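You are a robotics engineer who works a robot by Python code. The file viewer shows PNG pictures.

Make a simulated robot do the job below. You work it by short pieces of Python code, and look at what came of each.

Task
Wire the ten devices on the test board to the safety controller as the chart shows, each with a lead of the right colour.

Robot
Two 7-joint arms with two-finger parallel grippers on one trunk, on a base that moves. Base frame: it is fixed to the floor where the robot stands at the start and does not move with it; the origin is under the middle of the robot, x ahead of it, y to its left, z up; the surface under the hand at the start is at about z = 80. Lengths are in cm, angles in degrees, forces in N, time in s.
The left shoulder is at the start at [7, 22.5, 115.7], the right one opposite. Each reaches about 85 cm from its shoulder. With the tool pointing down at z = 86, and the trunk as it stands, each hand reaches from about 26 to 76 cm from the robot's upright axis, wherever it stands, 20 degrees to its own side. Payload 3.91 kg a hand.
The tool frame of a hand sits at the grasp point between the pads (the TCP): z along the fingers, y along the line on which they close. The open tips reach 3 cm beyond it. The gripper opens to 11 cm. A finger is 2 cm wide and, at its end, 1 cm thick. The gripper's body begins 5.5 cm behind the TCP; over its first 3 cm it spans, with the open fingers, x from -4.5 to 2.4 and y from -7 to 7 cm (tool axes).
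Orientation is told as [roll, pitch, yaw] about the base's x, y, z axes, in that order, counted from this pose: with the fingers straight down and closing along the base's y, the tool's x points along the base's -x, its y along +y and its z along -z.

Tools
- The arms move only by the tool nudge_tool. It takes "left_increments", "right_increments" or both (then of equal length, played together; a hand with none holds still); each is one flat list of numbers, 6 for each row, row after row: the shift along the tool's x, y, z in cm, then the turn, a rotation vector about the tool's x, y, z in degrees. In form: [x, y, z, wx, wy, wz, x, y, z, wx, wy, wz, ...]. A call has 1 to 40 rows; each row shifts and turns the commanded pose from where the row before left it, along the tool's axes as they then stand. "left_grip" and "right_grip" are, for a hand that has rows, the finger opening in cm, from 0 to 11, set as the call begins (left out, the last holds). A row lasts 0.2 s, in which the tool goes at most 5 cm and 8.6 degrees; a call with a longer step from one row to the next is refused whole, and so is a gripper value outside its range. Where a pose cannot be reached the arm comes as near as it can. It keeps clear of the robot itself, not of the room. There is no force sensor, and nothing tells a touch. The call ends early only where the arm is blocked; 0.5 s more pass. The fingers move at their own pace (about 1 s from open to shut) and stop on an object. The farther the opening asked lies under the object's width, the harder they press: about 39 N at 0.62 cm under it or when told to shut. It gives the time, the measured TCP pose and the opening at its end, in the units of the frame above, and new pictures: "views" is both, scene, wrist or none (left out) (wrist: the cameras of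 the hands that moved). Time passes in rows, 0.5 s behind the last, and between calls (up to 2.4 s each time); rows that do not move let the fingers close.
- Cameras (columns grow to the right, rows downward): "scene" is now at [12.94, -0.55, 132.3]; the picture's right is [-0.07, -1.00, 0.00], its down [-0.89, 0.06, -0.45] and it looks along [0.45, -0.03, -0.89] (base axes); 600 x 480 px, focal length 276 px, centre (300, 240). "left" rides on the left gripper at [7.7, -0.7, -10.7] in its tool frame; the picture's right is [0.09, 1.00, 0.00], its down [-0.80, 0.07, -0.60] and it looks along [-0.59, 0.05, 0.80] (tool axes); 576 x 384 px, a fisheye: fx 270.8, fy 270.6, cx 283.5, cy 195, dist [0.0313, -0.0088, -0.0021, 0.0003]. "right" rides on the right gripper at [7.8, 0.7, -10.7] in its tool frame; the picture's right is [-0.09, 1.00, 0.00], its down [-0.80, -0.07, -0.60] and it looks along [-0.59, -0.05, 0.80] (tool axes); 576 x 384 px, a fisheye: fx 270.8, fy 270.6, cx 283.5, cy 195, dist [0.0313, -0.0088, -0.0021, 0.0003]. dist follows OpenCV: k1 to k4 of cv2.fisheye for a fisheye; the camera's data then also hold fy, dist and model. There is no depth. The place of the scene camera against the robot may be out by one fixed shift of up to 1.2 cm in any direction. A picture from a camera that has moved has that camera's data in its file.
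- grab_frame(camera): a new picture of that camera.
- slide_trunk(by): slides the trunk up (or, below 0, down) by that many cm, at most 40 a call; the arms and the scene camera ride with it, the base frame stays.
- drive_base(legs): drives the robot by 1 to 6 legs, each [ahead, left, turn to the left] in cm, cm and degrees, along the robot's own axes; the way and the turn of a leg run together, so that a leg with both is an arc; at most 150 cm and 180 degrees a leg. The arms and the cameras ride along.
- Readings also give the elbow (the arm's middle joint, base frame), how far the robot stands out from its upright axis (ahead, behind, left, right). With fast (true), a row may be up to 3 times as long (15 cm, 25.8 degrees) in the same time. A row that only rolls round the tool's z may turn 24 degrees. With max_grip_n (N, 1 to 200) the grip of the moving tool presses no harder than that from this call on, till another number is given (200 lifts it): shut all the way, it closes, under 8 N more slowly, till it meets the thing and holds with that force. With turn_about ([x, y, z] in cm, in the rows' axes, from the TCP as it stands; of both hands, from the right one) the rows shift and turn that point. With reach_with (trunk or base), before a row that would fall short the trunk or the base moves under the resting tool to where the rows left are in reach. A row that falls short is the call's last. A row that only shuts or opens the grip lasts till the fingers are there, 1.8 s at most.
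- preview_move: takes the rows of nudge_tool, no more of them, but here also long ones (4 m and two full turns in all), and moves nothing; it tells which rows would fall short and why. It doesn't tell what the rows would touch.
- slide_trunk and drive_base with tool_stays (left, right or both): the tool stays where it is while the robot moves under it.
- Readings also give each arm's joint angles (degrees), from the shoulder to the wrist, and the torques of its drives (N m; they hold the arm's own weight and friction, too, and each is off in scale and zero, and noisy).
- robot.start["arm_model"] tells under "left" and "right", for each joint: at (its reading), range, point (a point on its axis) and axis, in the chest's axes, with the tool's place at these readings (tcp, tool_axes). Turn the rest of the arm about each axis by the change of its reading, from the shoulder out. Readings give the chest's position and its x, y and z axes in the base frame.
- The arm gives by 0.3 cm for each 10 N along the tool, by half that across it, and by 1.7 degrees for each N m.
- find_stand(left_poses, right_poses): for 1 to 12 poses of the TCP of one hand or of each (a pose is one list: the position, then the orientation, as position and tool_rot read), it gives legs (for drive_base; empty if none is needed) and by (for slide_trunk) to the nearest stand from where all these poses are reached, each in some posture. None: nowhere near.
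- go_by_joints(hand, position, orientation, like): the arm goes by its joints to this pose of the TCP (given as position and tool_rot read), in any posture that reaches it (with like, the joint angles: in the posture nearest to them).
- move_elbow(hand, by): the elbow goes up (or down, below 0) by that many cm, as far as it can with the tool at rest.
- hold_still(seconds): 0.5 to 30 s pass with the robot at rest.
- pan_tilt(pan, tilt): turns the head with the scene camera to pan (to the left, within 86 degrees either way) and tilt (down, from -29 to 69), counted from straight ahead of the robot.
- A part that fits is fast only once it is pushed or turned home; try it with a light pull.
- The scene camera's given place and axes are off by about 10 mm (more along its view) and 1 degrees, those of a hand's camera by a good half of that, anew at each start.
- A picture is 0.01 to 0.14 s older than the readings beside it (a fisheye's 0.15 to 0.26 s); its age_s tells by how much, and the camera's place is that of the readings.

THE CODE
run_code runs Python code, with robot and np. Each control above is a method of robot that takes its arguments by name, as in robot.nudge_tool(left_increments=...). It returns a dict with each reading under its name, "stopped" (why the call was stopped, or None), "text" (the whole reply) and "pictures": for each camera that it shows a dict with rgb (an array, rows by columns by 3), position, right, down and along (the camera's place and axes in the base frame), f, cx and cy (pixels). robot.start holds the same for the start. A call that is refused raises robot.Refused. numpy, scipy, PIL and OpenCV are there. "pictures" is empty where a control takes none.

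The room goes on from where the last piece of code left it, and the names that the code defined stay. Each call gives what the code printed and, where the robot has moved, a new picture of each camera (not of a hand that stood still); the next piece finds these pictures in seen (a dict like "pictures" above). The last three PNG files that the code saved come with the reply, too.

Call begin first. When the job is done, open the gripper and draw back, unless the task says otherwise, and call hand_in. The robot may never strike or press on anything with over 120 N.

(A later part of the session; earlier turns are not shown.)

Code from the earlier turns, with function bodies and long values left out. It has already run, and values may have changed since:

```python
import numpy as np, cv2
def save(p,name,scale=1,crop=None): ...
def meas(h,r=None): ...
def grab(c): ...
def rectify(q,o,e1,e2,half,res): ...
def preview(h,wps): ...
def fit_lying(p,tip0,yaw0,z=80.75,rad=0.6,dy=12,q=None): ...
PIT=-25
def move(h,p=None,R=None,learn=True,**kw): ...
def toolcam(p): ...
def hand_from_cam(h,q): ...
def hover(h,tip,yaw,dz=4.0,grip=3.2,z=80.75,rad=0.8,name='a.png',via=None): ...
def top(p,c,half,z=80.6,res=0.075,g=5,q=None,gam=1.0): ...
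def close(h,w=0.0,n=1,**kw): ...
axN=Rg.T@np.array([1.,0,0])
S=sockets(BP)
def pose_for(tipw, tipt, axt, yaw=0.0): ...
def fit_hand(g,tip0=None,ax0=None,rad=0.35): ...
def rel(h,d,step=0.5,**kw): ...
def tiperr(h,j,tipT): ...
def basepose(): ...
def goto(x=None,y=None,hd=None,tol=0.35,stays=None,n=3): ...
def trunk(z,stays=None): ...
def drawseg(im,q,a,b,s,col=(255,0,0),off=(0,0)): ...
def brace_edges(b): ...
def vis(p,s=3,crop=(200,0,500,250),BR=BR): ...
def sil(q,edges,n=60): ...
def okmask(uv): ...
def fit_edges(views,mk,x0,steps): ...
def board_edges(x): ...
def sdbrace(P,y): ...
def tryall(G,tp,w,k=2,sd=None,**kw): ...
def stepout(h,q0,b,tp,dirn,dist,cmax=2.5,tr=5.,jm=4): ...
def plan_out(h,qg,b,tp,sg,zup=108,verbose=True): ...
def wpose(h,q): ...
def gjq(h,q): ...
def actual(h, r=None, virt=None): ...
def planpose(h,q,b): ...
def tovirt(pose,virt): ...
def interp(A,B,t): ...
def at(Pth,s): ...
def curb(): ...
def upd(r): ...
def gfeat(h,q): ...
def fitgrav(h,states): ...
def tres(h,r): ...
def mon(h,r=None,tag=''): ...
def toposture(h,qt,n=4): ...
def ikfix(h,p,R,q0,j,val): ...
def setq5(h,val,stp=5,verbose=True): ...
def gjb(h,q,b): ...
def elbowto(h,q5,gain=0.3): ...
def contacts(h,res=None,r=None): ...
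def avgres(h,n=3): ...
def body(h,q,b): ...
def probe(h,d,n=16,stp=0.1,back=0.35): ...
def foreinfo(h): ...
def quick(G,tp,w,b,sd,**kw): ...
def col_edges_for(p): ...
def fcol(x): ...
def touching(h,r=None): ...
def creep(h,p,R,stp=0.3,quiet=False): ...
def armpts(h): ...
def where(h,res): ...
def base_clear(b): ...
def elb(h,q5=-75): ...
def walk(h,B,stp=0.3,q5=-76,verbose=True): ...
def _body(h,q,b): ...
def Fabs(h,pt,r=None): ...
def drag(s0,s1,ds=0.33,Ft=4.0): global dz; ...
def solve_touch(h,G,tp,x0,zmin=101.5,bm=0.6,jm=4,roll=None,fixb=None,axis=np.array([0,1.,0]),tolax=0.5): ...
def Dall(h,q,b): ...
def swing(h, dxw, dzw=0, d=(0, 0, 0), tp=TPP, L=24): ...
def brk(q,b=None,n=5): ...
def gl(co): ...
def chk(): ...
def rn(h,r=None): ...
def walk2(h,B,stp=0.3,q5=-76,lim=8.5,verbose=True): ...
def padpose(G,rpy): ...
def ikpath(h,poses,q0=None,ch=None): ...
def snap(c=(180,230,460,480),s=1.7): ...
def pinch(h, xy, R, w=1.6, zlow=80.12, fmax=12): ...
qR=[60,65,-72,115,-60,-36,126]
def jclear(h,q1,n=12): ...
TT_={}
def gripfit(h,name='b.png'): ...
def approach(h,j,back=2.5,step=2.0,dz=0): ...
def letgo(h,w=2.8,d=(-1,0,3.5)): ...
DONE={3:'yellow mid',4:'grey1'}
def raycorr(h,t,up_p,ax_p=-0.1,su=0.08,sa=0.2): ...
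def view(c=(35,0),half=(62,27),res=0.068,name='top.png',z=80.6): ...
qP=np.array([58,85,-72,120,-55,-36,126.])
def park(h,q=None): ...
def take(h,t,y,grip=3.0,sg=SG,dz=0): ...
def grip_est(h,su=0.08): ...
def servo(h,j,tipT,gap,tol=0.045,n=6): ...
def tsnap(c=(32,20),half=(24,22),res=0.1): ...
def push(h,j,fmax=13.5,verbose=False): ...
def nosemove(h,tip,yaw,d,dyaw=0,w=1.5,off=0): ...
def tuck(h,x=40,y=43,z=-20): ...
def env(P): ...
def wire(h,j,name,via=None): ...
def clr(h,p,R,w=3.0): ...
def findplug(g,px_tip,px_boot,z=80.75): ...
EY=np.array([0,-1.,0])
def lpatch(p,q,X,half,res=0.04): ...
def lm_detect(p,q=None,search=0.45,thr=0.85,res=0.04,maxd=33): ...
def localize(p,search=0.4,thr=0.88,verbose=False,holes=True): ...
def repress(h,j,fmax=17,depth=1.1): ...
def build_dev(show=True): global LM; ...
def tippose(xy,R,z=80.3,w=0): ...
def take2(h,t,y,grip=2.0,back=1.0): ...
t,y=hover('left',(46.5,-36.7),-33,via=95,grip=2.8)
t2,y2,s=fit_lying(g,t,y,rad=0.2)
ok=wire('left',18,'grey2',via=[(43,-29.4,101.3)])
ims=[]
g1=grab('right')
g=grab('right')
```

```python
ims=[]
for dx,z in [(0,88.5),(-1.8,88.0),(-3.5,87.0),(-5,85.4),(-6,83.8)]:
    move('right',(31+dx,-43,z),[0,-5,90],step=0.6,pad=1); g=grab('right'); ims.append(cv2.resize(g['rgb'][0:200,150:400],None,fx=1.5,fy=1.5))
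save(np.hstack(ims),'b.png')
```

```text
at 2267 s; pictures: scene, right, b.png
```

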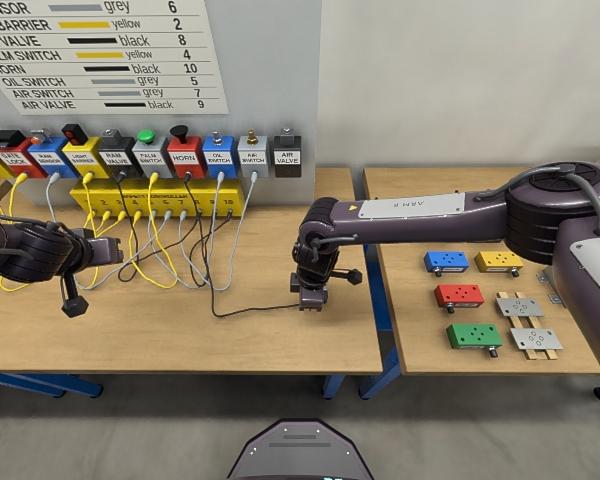

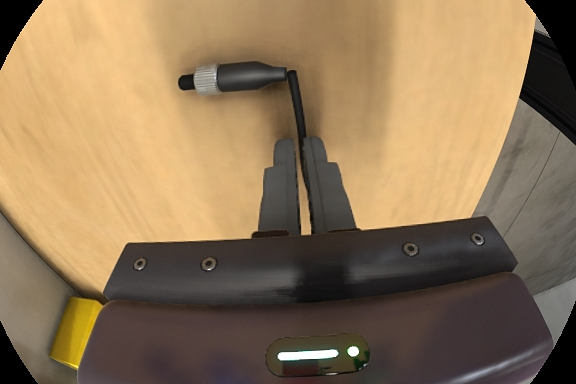

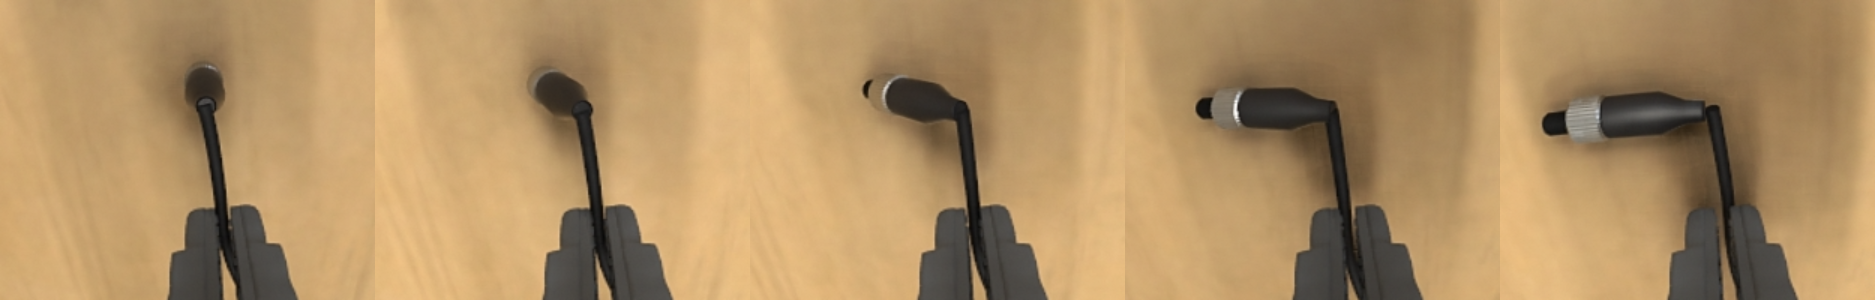

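```python
rel('right',[0,0,-0.4],step=0.4); close('right',1.6,max_grip_n=200); g1=grab('right'); rel('right',[0,0,4],step=1.0,pad=3); g=grab('right')
save(np.hstack([cv2.resize(x['rgb'][0:260,120:440],None,fx=2.5,fy=2.5) for x in(g1,g)]),'b.png')
t,y,s=fit_lying(g,(31.1,-48),0,rad=1.2); print(t,y,s)
```

```text
[ 30.64 -46.49  80.75] -0.8293579796217878 0.6830090658596684
at 2270 s; pictures: scene, right, b.png
```

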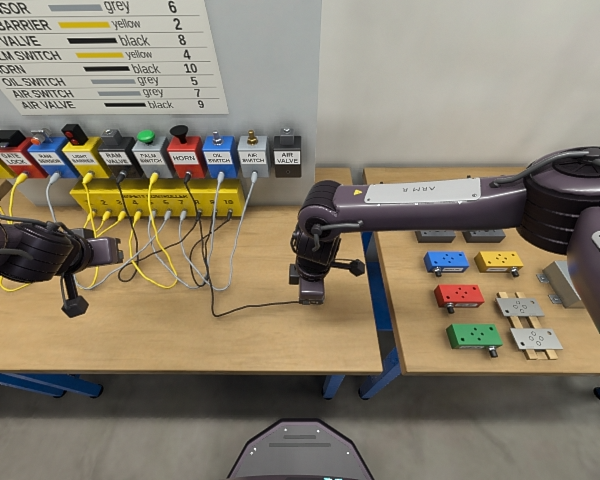

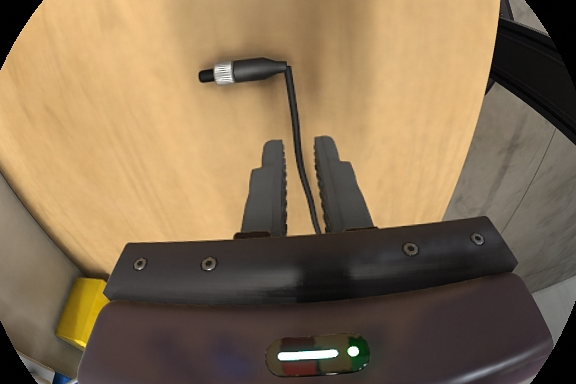

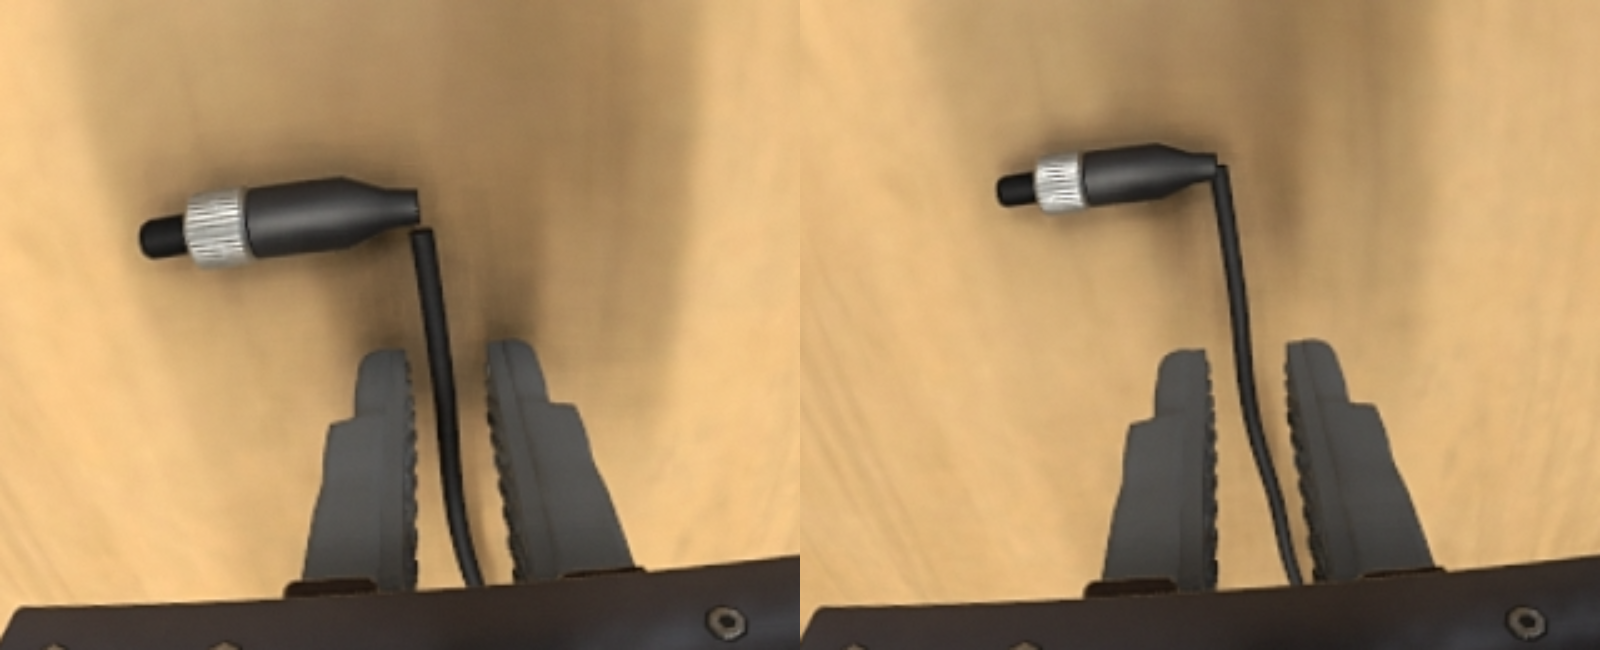

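```python
K1p=(t.copy(),y)
move('right',(25,-46,97),[0,-10,70])
goto(-22,-24,0); gjq('right',np.array(qR,float))
t,y=hover('right',K1p[0],K1p[1],via=94,grip=2.8); mon('right')
```

```text
base [-22.24 -23.89   0.5 ]
plug [ 30.9  -46.64  80.75] -1.0 score 0.64
 [ 51  56 -75 104 -53 -40 121] res [-0.5  0.4 -0.2  0.1  0.1  0.  -0. ] []
at 2278 s; pictures: scene, right, left, a.png
```

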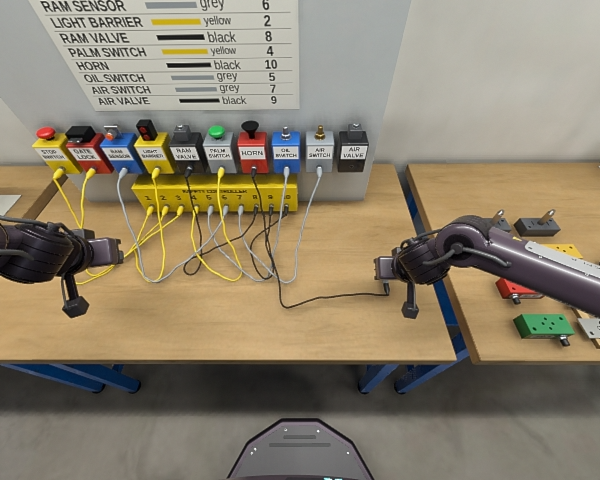

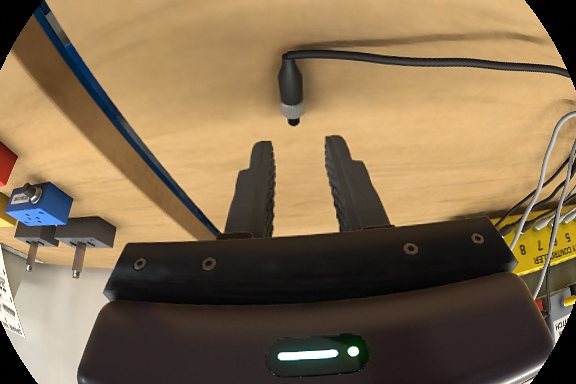

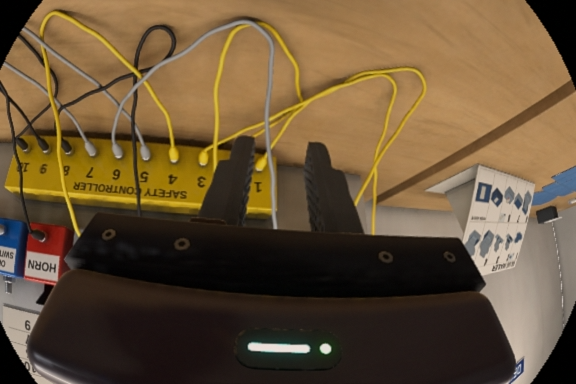

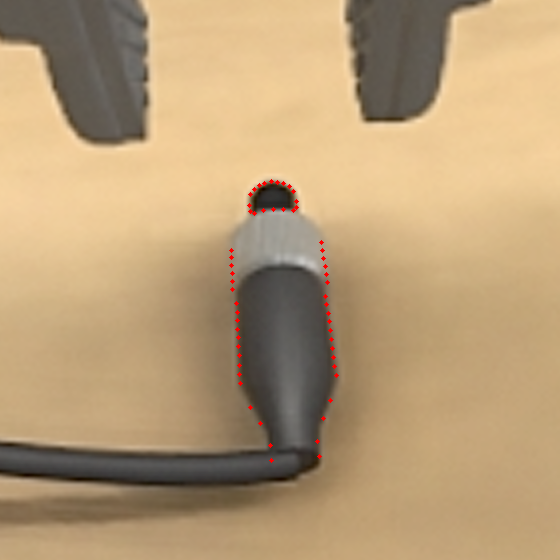

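```python
if take('right',t,y,grip=2.6):
    rel('right',[0,0,4],step=1.5,pad=1); grip_est('right')
    move('right',(30,-41,98),[0,PIT-3,3],step=1.2)
    goto(-18,-22,0); print(meas('right')[0])
    move('right',(41,-38,101.3),[0,PIT,0],step=1.2); mon('right')
    p,R=pose_for(S[19]-[2.5,0,0],TT_['right'],axN); print(clr('right',p+[3.7,0,0],R)); r=preview('right',[(p+[5,0,0],R)])
gs=grab('scene'); save(cv2.resize(gs['rgb'][130:360,150:450],None,fx=4,fy=4,interpolation=cv2.INTER_CUBIC),'a.png')
```

```text
at [ 0.01  0.1  -0.06] width 1.33 F [-0.8 -0.6  1. ]
in hand: up 0.06 side 0.08 ang -0.0 -0.4 score 1.05 width 1.33
  tip: up 0.15 axial -0.15
base [-17.75 -22.14   0.4 ]
[ 34.15 -39.25  97.89]
 [ 80  40 -81  94 -77 -28 139] res [ 0.1 -0.3 -0.2  0.2 -0.1 -0.1  0. ] []
{'dev-tip': 0.4}
every row is in reach
at 2291 s; pictures: scene, right, left, b.png, a.png
```

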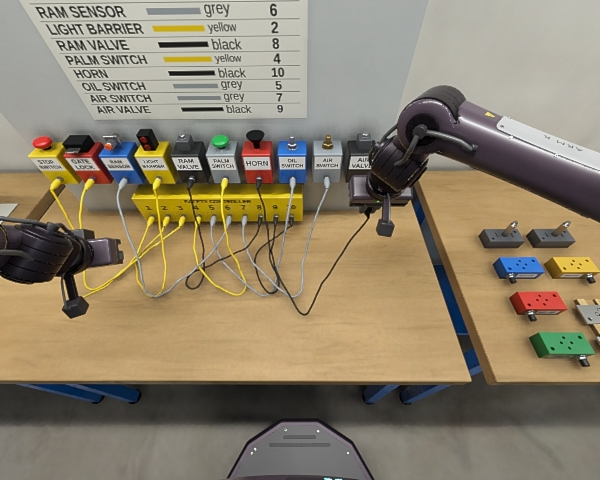

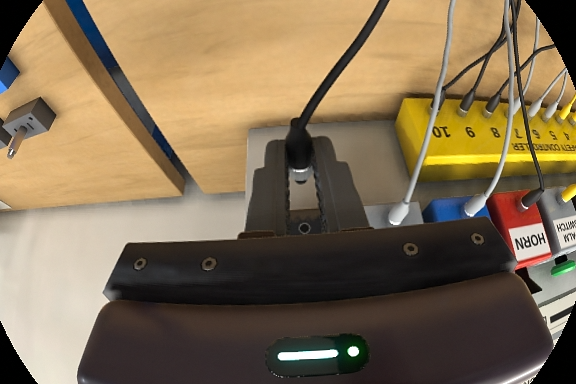

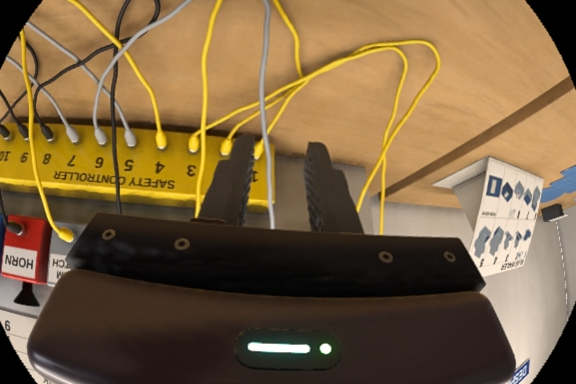

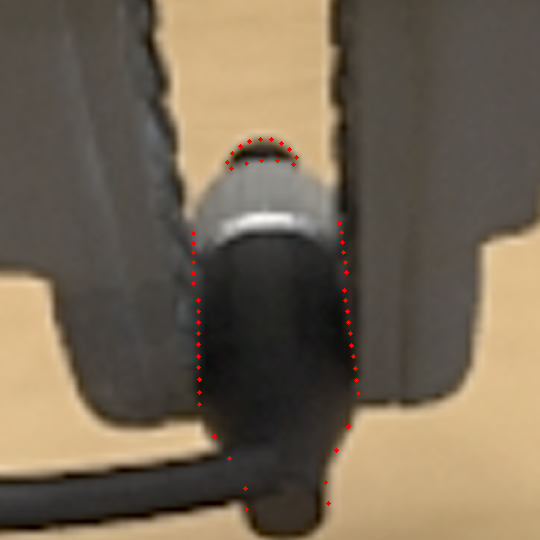

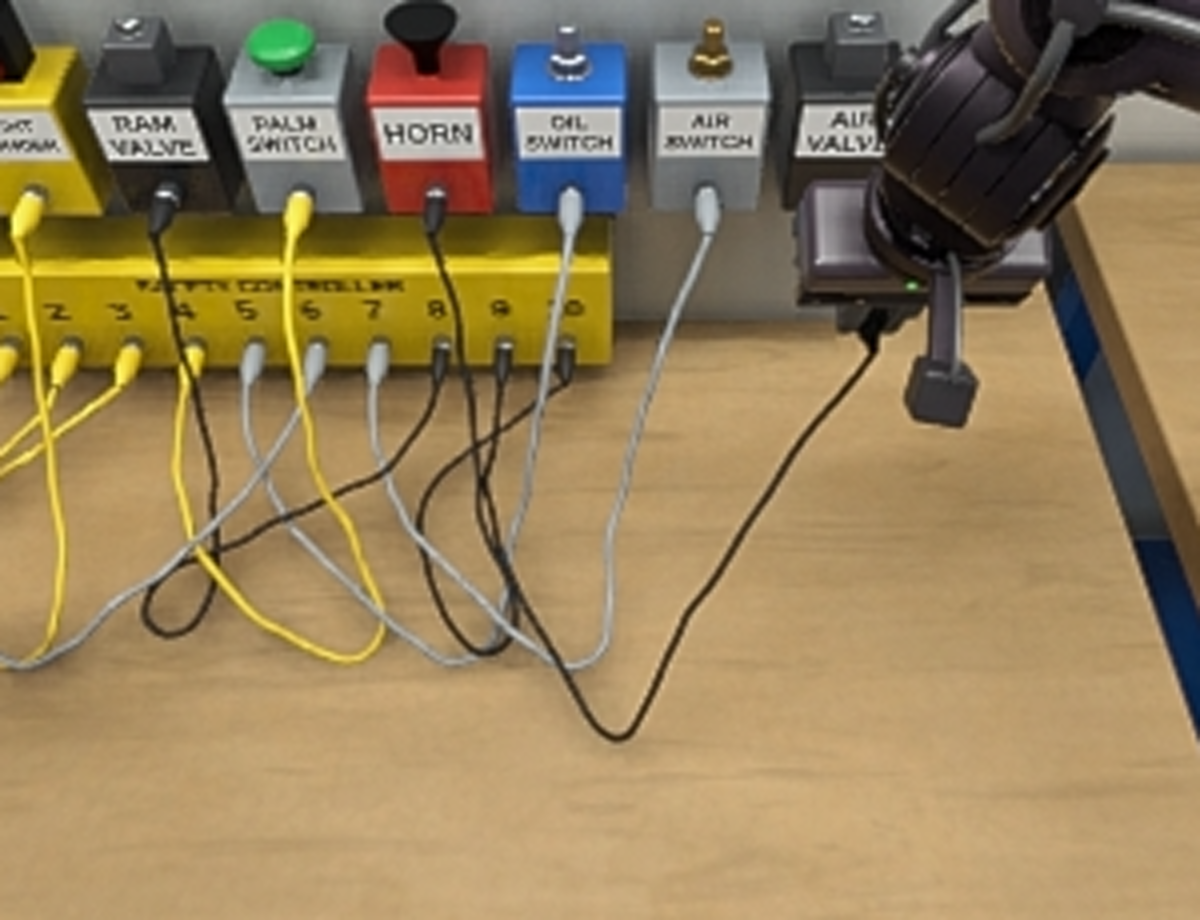

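```python
approach('right',19,step=1.5); mon('right'); grip_est('right')
for bk in (2.5,1.9):
    approach('right',19,back=bk); g=grab('right')
    for holes in (True,False):
        q=localize(dict(g),verbose=True,holes=holes); pt,Rt=hand_from_cam('right',q); print('   err',(pt+Rt@TT_['right']-S[19]).round(3))
```

```text
[ 83  32 -85  76 -71 -23 129] res [-0.4 -0.7 -0.3 -0.2  0.1  0.  -0. ] []
in hand: up 0.08 side 0.09 ang 0.1 0.2 score 0.53 width 1.33
  tip: up 0.15 axial -0.12
loc ['s19', 'L16', 'L17'] [-0.04 -0.03 -0.08] [-0.06  0.03  0.01] [0. 0. 0.]
   err [-2.54 -0.16 -0.02]
loc ['L16', 'L17'] [-0.02 -0.01 -0.09] [-0.04  0.03  0.01] [0. 0.]
   err [-2.53 -0.14 -0.03]
loc ['L16', 'L17'] [ 0.08 -0.08  0.01] [-0.01 -0.01 -0.05] [0. 0.]
   err [-2.02 -0.06 -0.01]
loc ['L16', 'L17'] [ 0.08 -0.08  0.01] [-0.01 -0.01 -0.05] [0. 0.]
   err [-2.02 -0.06 -0.01]
at 2294 s; pictures: scene, right, b.png
```

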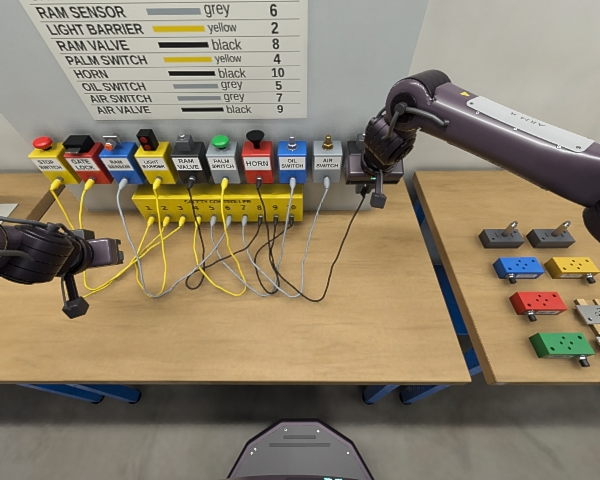

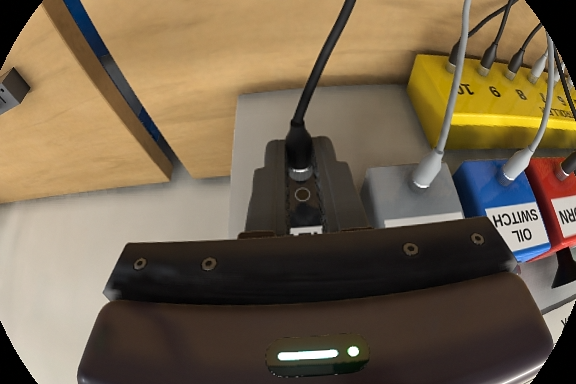

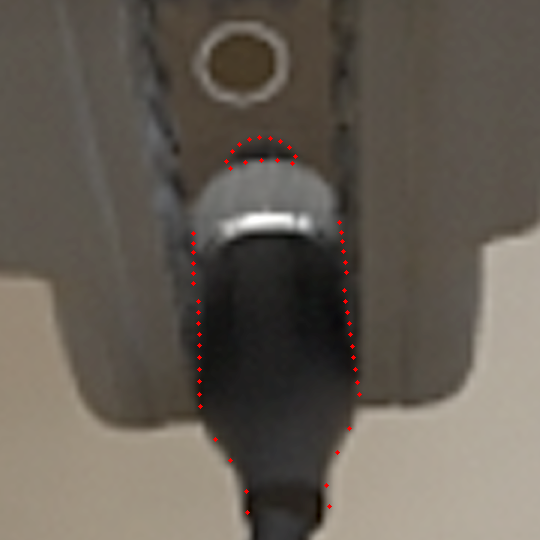

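```python
ok=push('right',19); print(ok)
if ok: letgo('right',d=(-1.5,0,3.5)); DONE[19]='K1'
g=grab('right'); localize(g,verbose=True); save(cv2.resize(g['rgb'][::-1,::-1].copy(),None,fx=2,fy=2),'a.png'); print(sorted(DONE))
```

```text
[-2.02 -0.06 -0.01] n2 [-1.19  0.03 -0.  ] n1
   [-1.19  0.03 -0.  ] n1 [-0.42 -0.02  0.06] n1 [-0.47  0.   -0.02] n1
-0.32:-0.41/1 -0.17:-0.30/1 -0.02:-0.06/1 0.13:0.14/2 0.28:0.27/4 0.43:0.26/4 0.58:0.33/4 0.73:0.46/6 0.88:0.60/8 1.03:0.61/10 1.18:0.69/12 1.33:0.91/10 1.48:1.13/13 1.63:1.16/16 | lateral [ 0.11 -0.  ] [1.5 1.8] n 2
pull 1.26:1.05/8.6 1.06:1.05/3.3 0.91:1.14/-0.4 0.76:1.14/-3.2 HELD
reseat [ 1.14  0.1  -0.  ] [-15.6   2.3   3.2]
True
loc ['L16', 'L17', 'L18'] [ 0.1  -0.02 -0.28] [-0.08  0.03 -0.06] [0.  0.3 0.1]
[0, 1, 2, 3, 4, 5, 6, 7, 8, 9, 10, 11, 12, 13, 14, 15, 16, 17, 18, 19]
at 2309 s; pictures: scene, right, a.png
```

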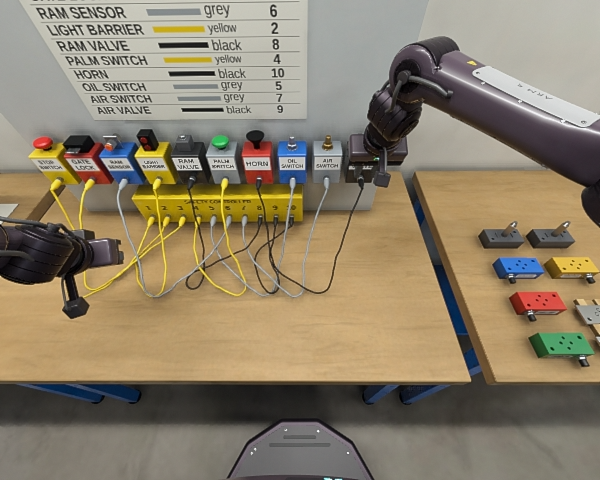

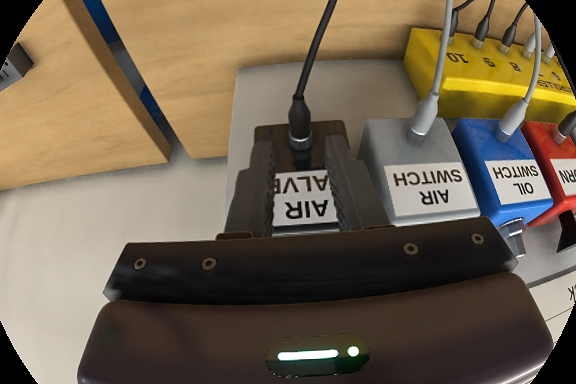

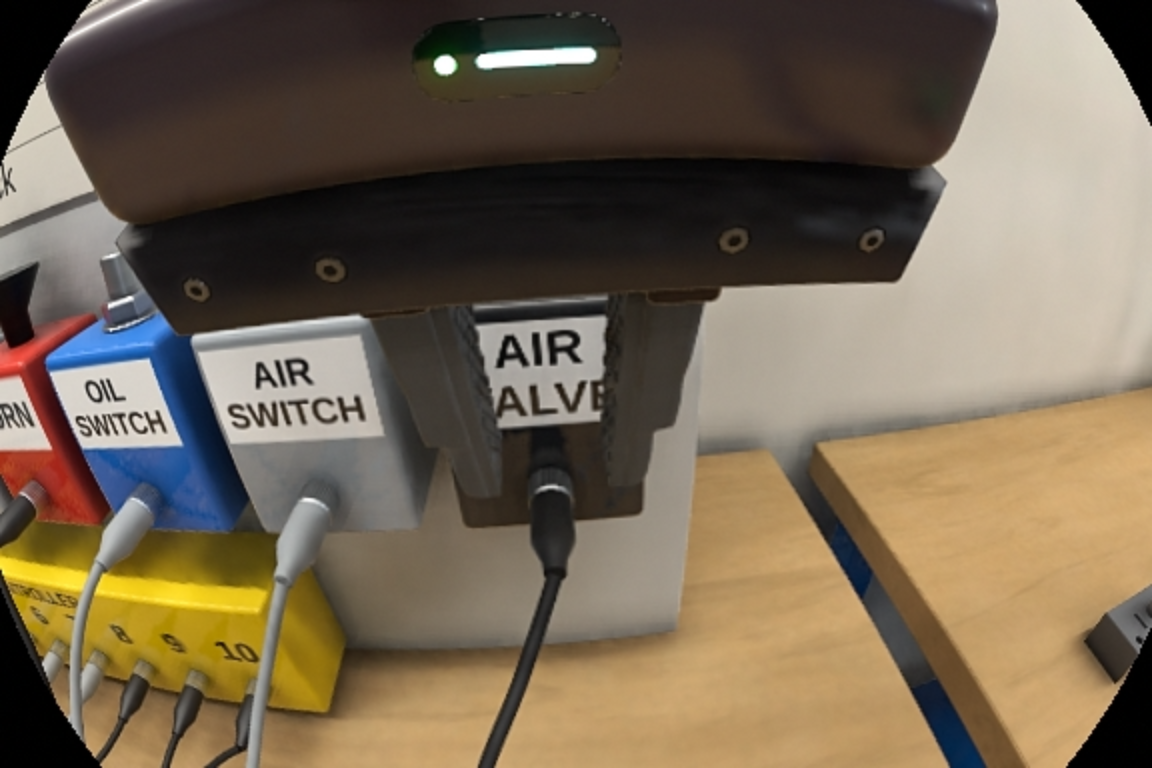

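```python
def seatview(h,j,yoff=0):
    move(h,(46.5,S[j][1]+yoff,106),[0,-20,0],grip=7,step=2.5,pad=2); g=grab(h); q=localize(g)
    im,uv,X=rectify(q,np.array([51.5,S[j][1],98.81]),EY,np.array([-1.,0,0]),(2.0,4.2),0.02)
    im=(255*(im/255.)**0.7).astype(np.uint8); cv2.putText(im,'%d n%d'%(j,g['n']),(3,18),0,0.6,(255,0,0),2); return im,g
move('right',(46.5,-38,106),[0,-20,0],step=1.5)
SV={}
for j in (19,18,17): SV[j]=seatview('right',j)
mon('right'); goto(-18,4,0)
for j in (16,15,14): SV[j]=seatview('right',j)
mon('right')
save(np.hstack([SV[j][0] for j in sorted(SV)]),'a.png')
```

```text
[ 96   1 -94  54 -78  -9 143] res [-0.1 -1.   0.   0.1  0.1 -0.  -0. ] []
base [-18.06   4.24  -0.1 ]
 [ 95   2 -94  54 -77 -10 142] res [ 0.7 -0.5 -0.1 -0.3 -0.1  0.1 -0. ] []
at 2324 s; pictures: scene, right, left, a.png
```

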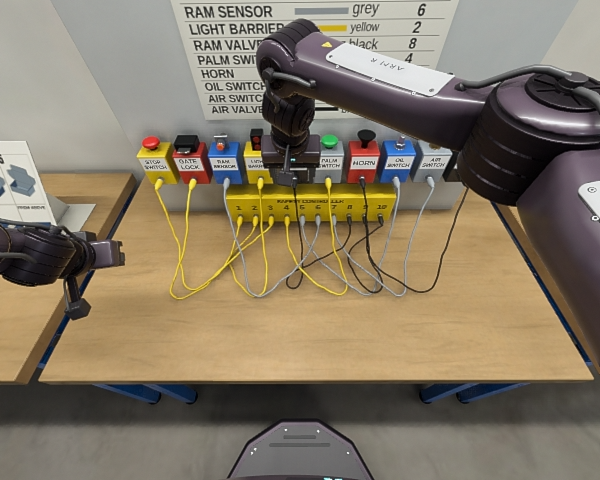

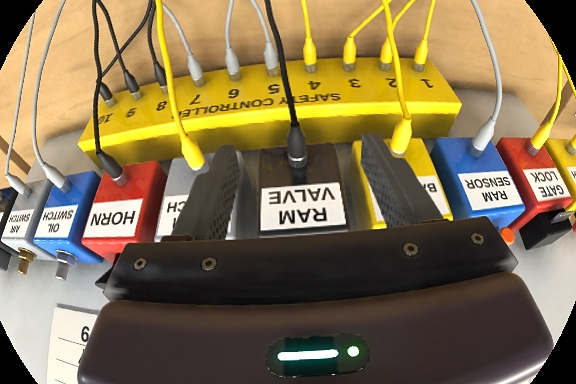

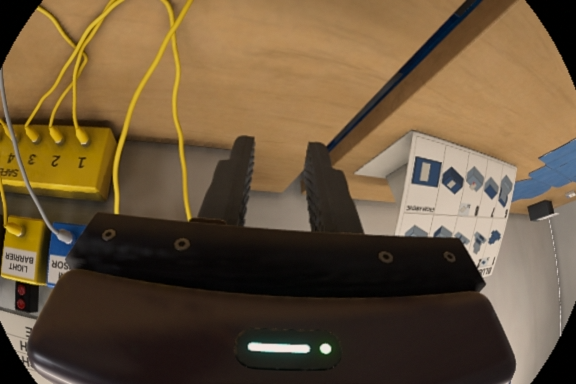

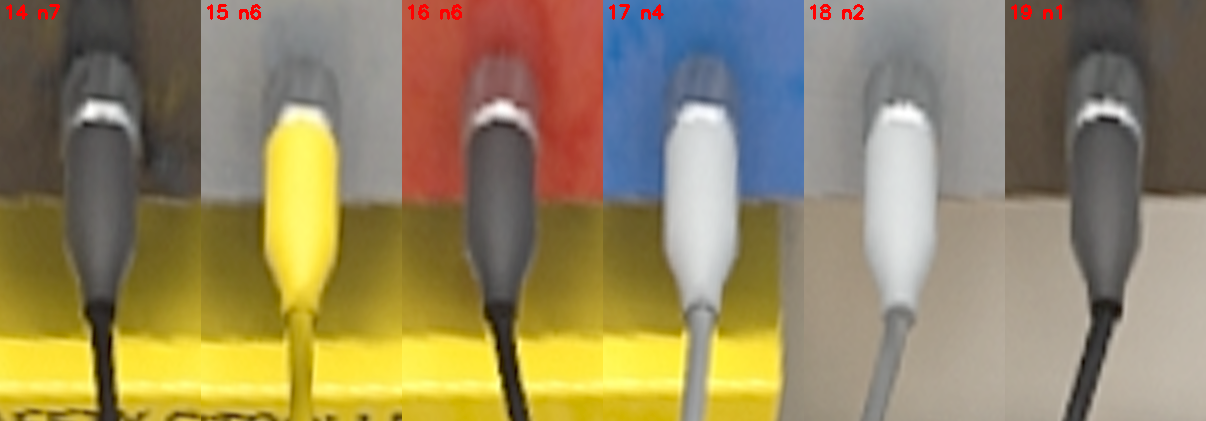

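```python
move('right',(38,-2,106),[0,-25,3],grip=5); move('right',(33,-14,104),[0,PIT-3,8]); gjq('right',qP)
goto(-18,10,0); gjq('left',np.array(qR,float)); move('left',(38,36,106),[0,-25,-5],grip=7)
for j in (10,11,12,13): SV[j]=seatview('left',j); mon('left')
save(np.hstack([SV[j][0] for j in sorted(SV)[:6]]),'a.png')
move('left',(38,20,106),[0,-25,-3],grip=5); move('left',(33,28,104),[0,PIT-3,-8]); gjq('left',qP)
```

```text
base [-18.24   9.84   0.  ]
 [ 91  45 -87  74 -76 -10 117] res [-0.7 -0.5 -0.2 -0.3  0.1 -0.1 -0. ] []
 [ 94  36 -91  75 -76 -10 128] res [ 0.3  0.6  0.1 -0.1  0.   0.  -0. ] []
 [ 96  24 -95  71 -76  -9 137] res [-0.6 -0.3  0.1  0.   0.   0.  -0.1] []
 [ 95  10 -94  62 -77 -10 141] res [ 0.2 -0.5 -0.  -0.2  0.1 -0.   0. ] []
at 2348 s; pictures: scene, right, left, a.png
```

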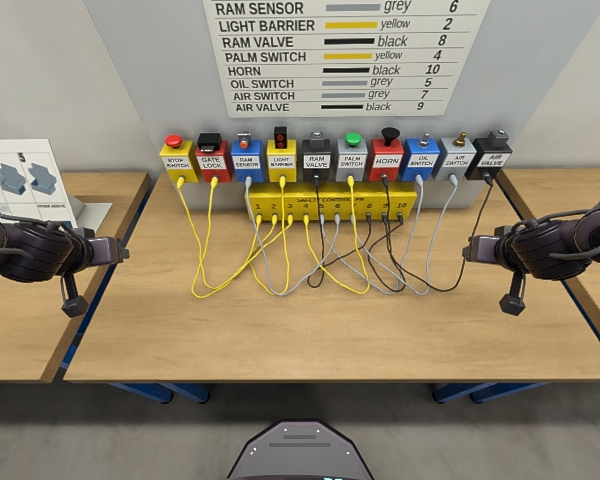

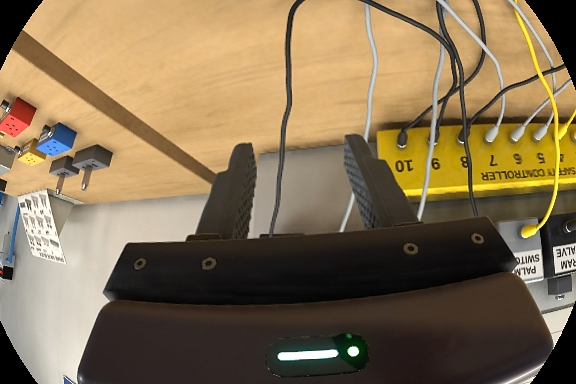

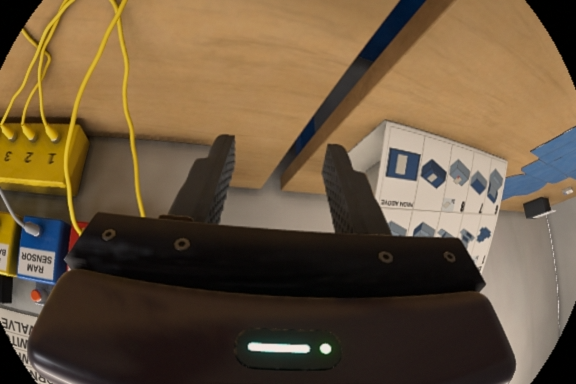

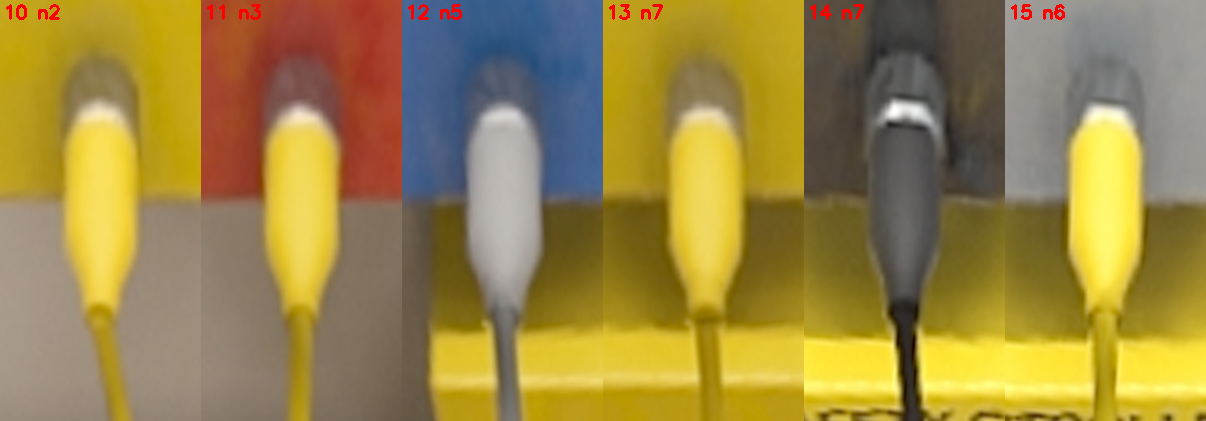

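```python
goto(-19,1,0)
gjq('right',np.array(qR,float)); move('right',(36,-10,101),[0,-20,0],grip=11,pad=3); gA=grab('right'); qA=localize(gA,verbose=True)
imA=rectify(qA,np.array([51,-9,84.62]),EY,np.array([-1.,0,0]),(14,5),0.025)[0]
move('right',(33,-11,106),[0,-5,8],pad=3); gA2=grab('right'); mon('right'); move('right',(33,-18,104),[0,-25,8]); gjq('right',qP)
gjq('left',np.array(qR,float)); move('left',(36,12,101),[0,-20,0],grip=11,pad=3); gB=grab('left'); qB=localize(gB,verbose=True)
imB=rectify(qB,np.array([51,11,84.62]),EY,np.array([-1.,0,0]),(14,5),0.025)[0]
move('left',(33,19,106),[0,-5,-8],pad=3); gB2=grab('left'); move('left',(33,22,104),[0,-25,-8]); gjq('left',qP)
save(np.vstack([imB,imA]),'a.png')
save(cv2.resize(gA2['rgb'][:260][::-1,::-1].copy(),None,fx=3,fy=3,interpolation=cv2.INTER_CUBIC),'b.png'); save(cv2.resize(gB2['rgb'][:260][::-1,::-1].copy(),None,fx=3,fy=3,interpolation=cv2.INTER_CUBIC),'c.png')
```

```text
base [-18.8    0.85   0.1 ]
 [102  32 -98  94 -84   6 145] res [-0.6 -0.6  0.1 -0.1 -0.1 -0.1  0.1] []
at 2368 s; pictures: scene, right, left, a.png, b.png, c.png
```

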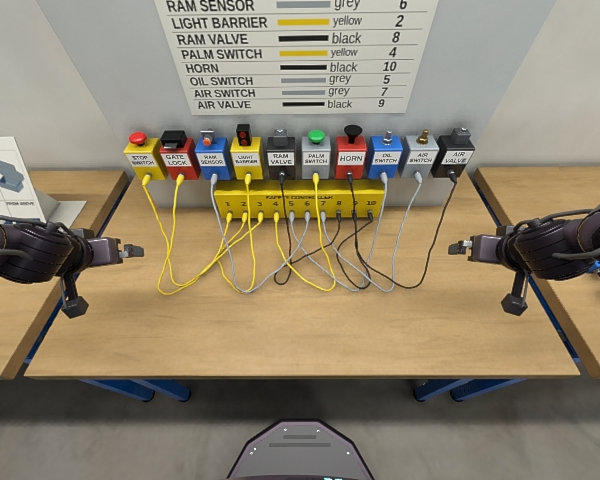

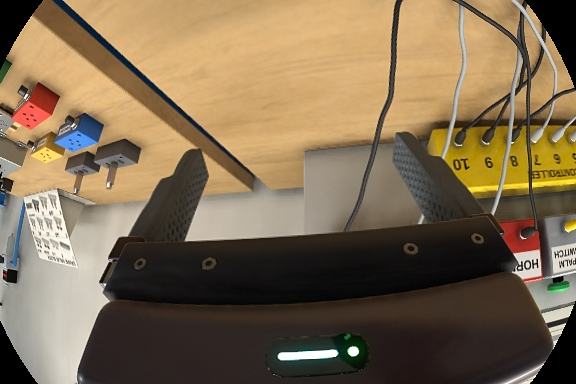

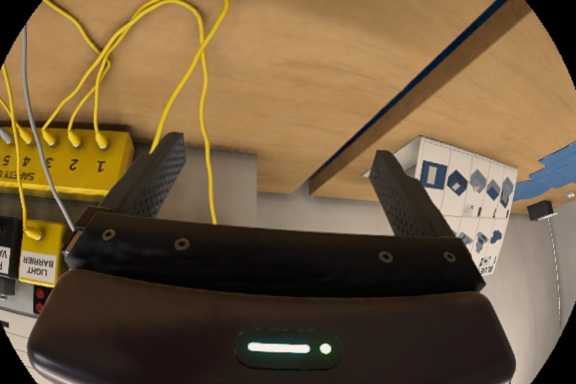

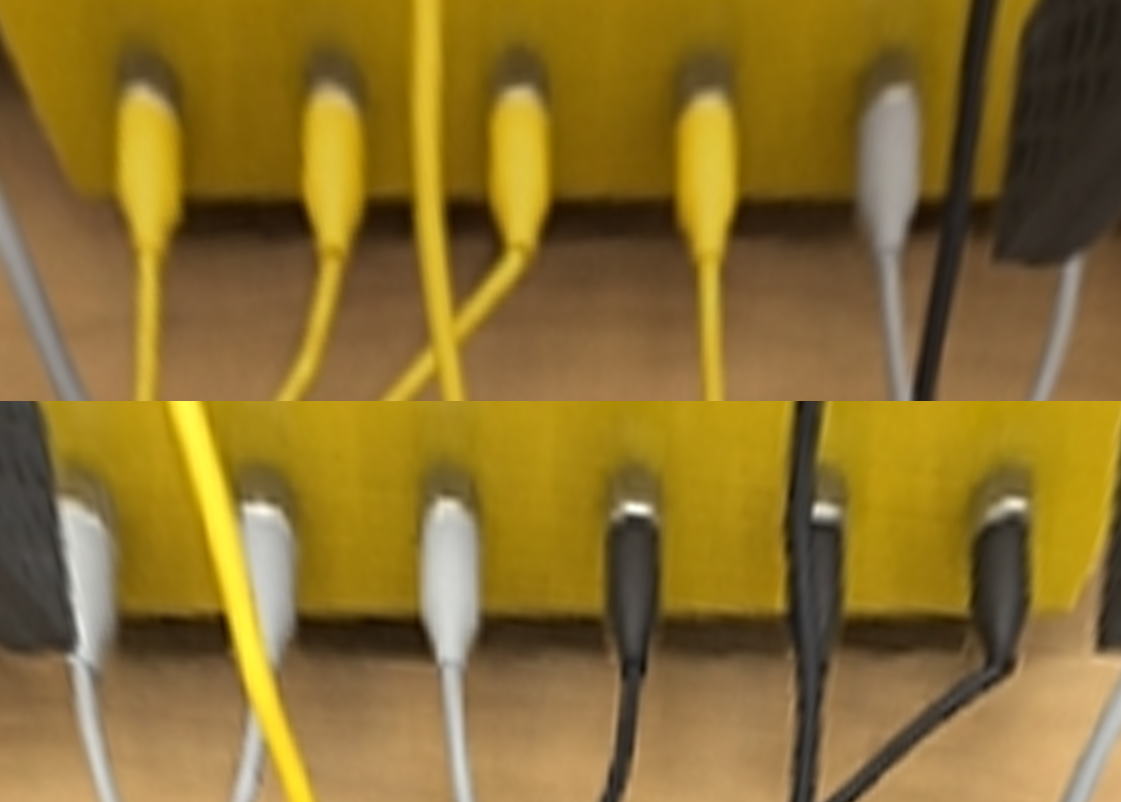

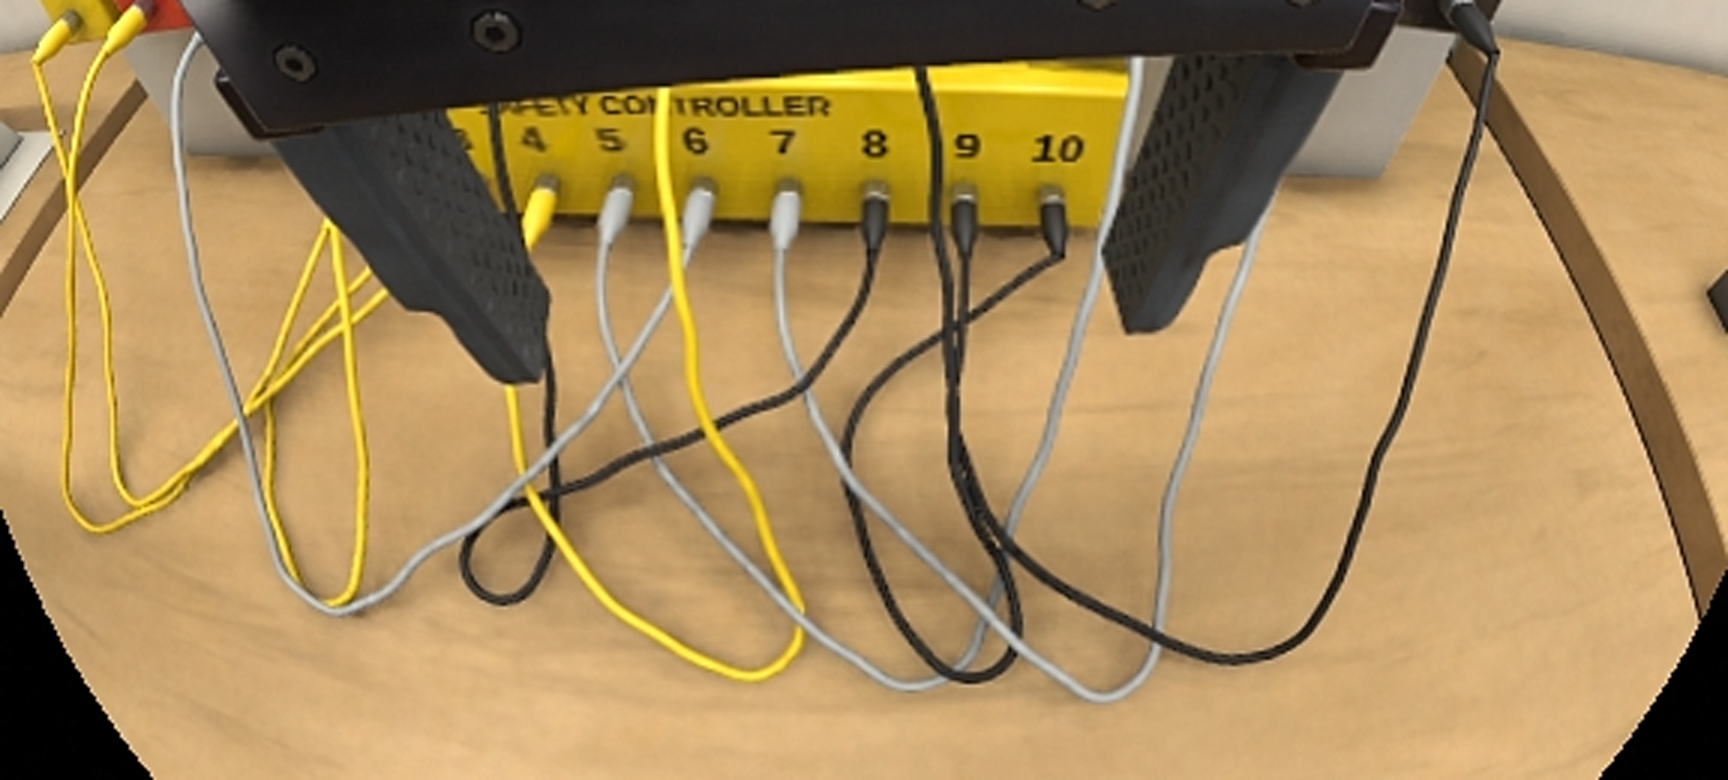

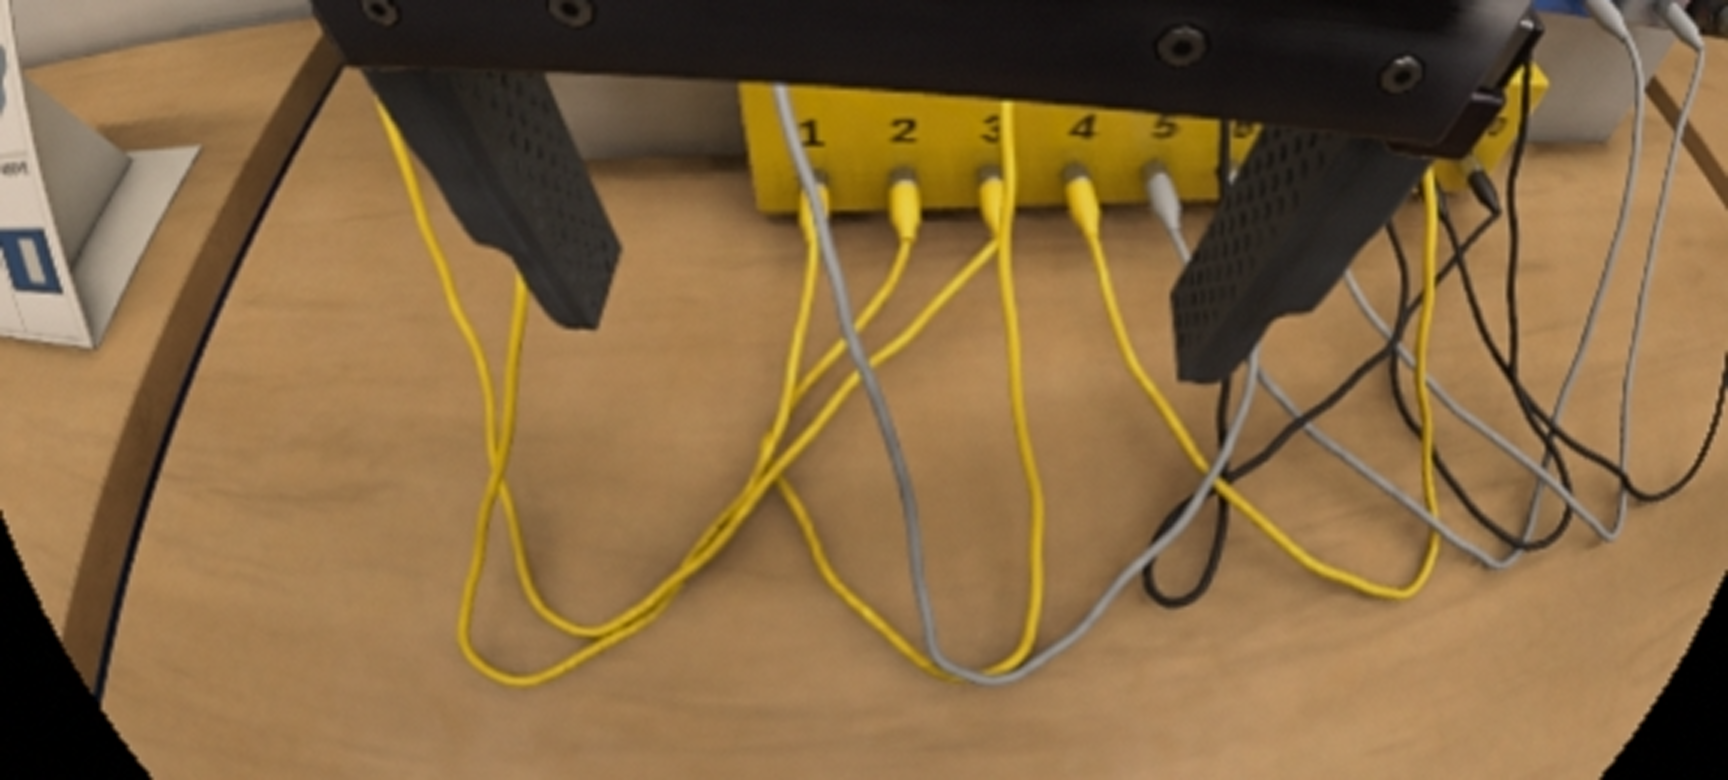

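```python
gjq('left',np.array(qR,float)); move('left',(27,27,92),[0,-22,-15],grip=11,pad=3); mon('left'); g1=grab('left')
move('left',(26,33,91),[0,-22,-50],pad=3); mon('left'); g2=grab('left')
move('left',(27,30,100),[0,-25,-15]); gjq('left',qP)
save(np.vstack([cv2.resize(x['rgb'][:230][::-1,::-1].copy(),None,fx=3,fy=3,interpolation=cv2.INTER_CUBIC) for x in (g1,g2)]),'a.png')
r=upd(robot.pan_tilt(pan=0,tilt=22)); gs=grab('scene'); save(cv2.resize(gs['rgb'][:, 60:540],None,fx=2.6,fy=2.6,interpolation=cv2.INTER_CUBIC),'b.png')
```

```text
[ 54  70 -73 116 -58 -27 109] res [ 0.6  0.3  0.2  0.4 -0.1  0.   0.1] []
 [ 53  78 -73 107 -54  -3  63] res [-0.2 -0.6  0.1  0.4  0.  -0.1  0. ] []
at 2377 s; pictures: scene, a.png, b.png
```

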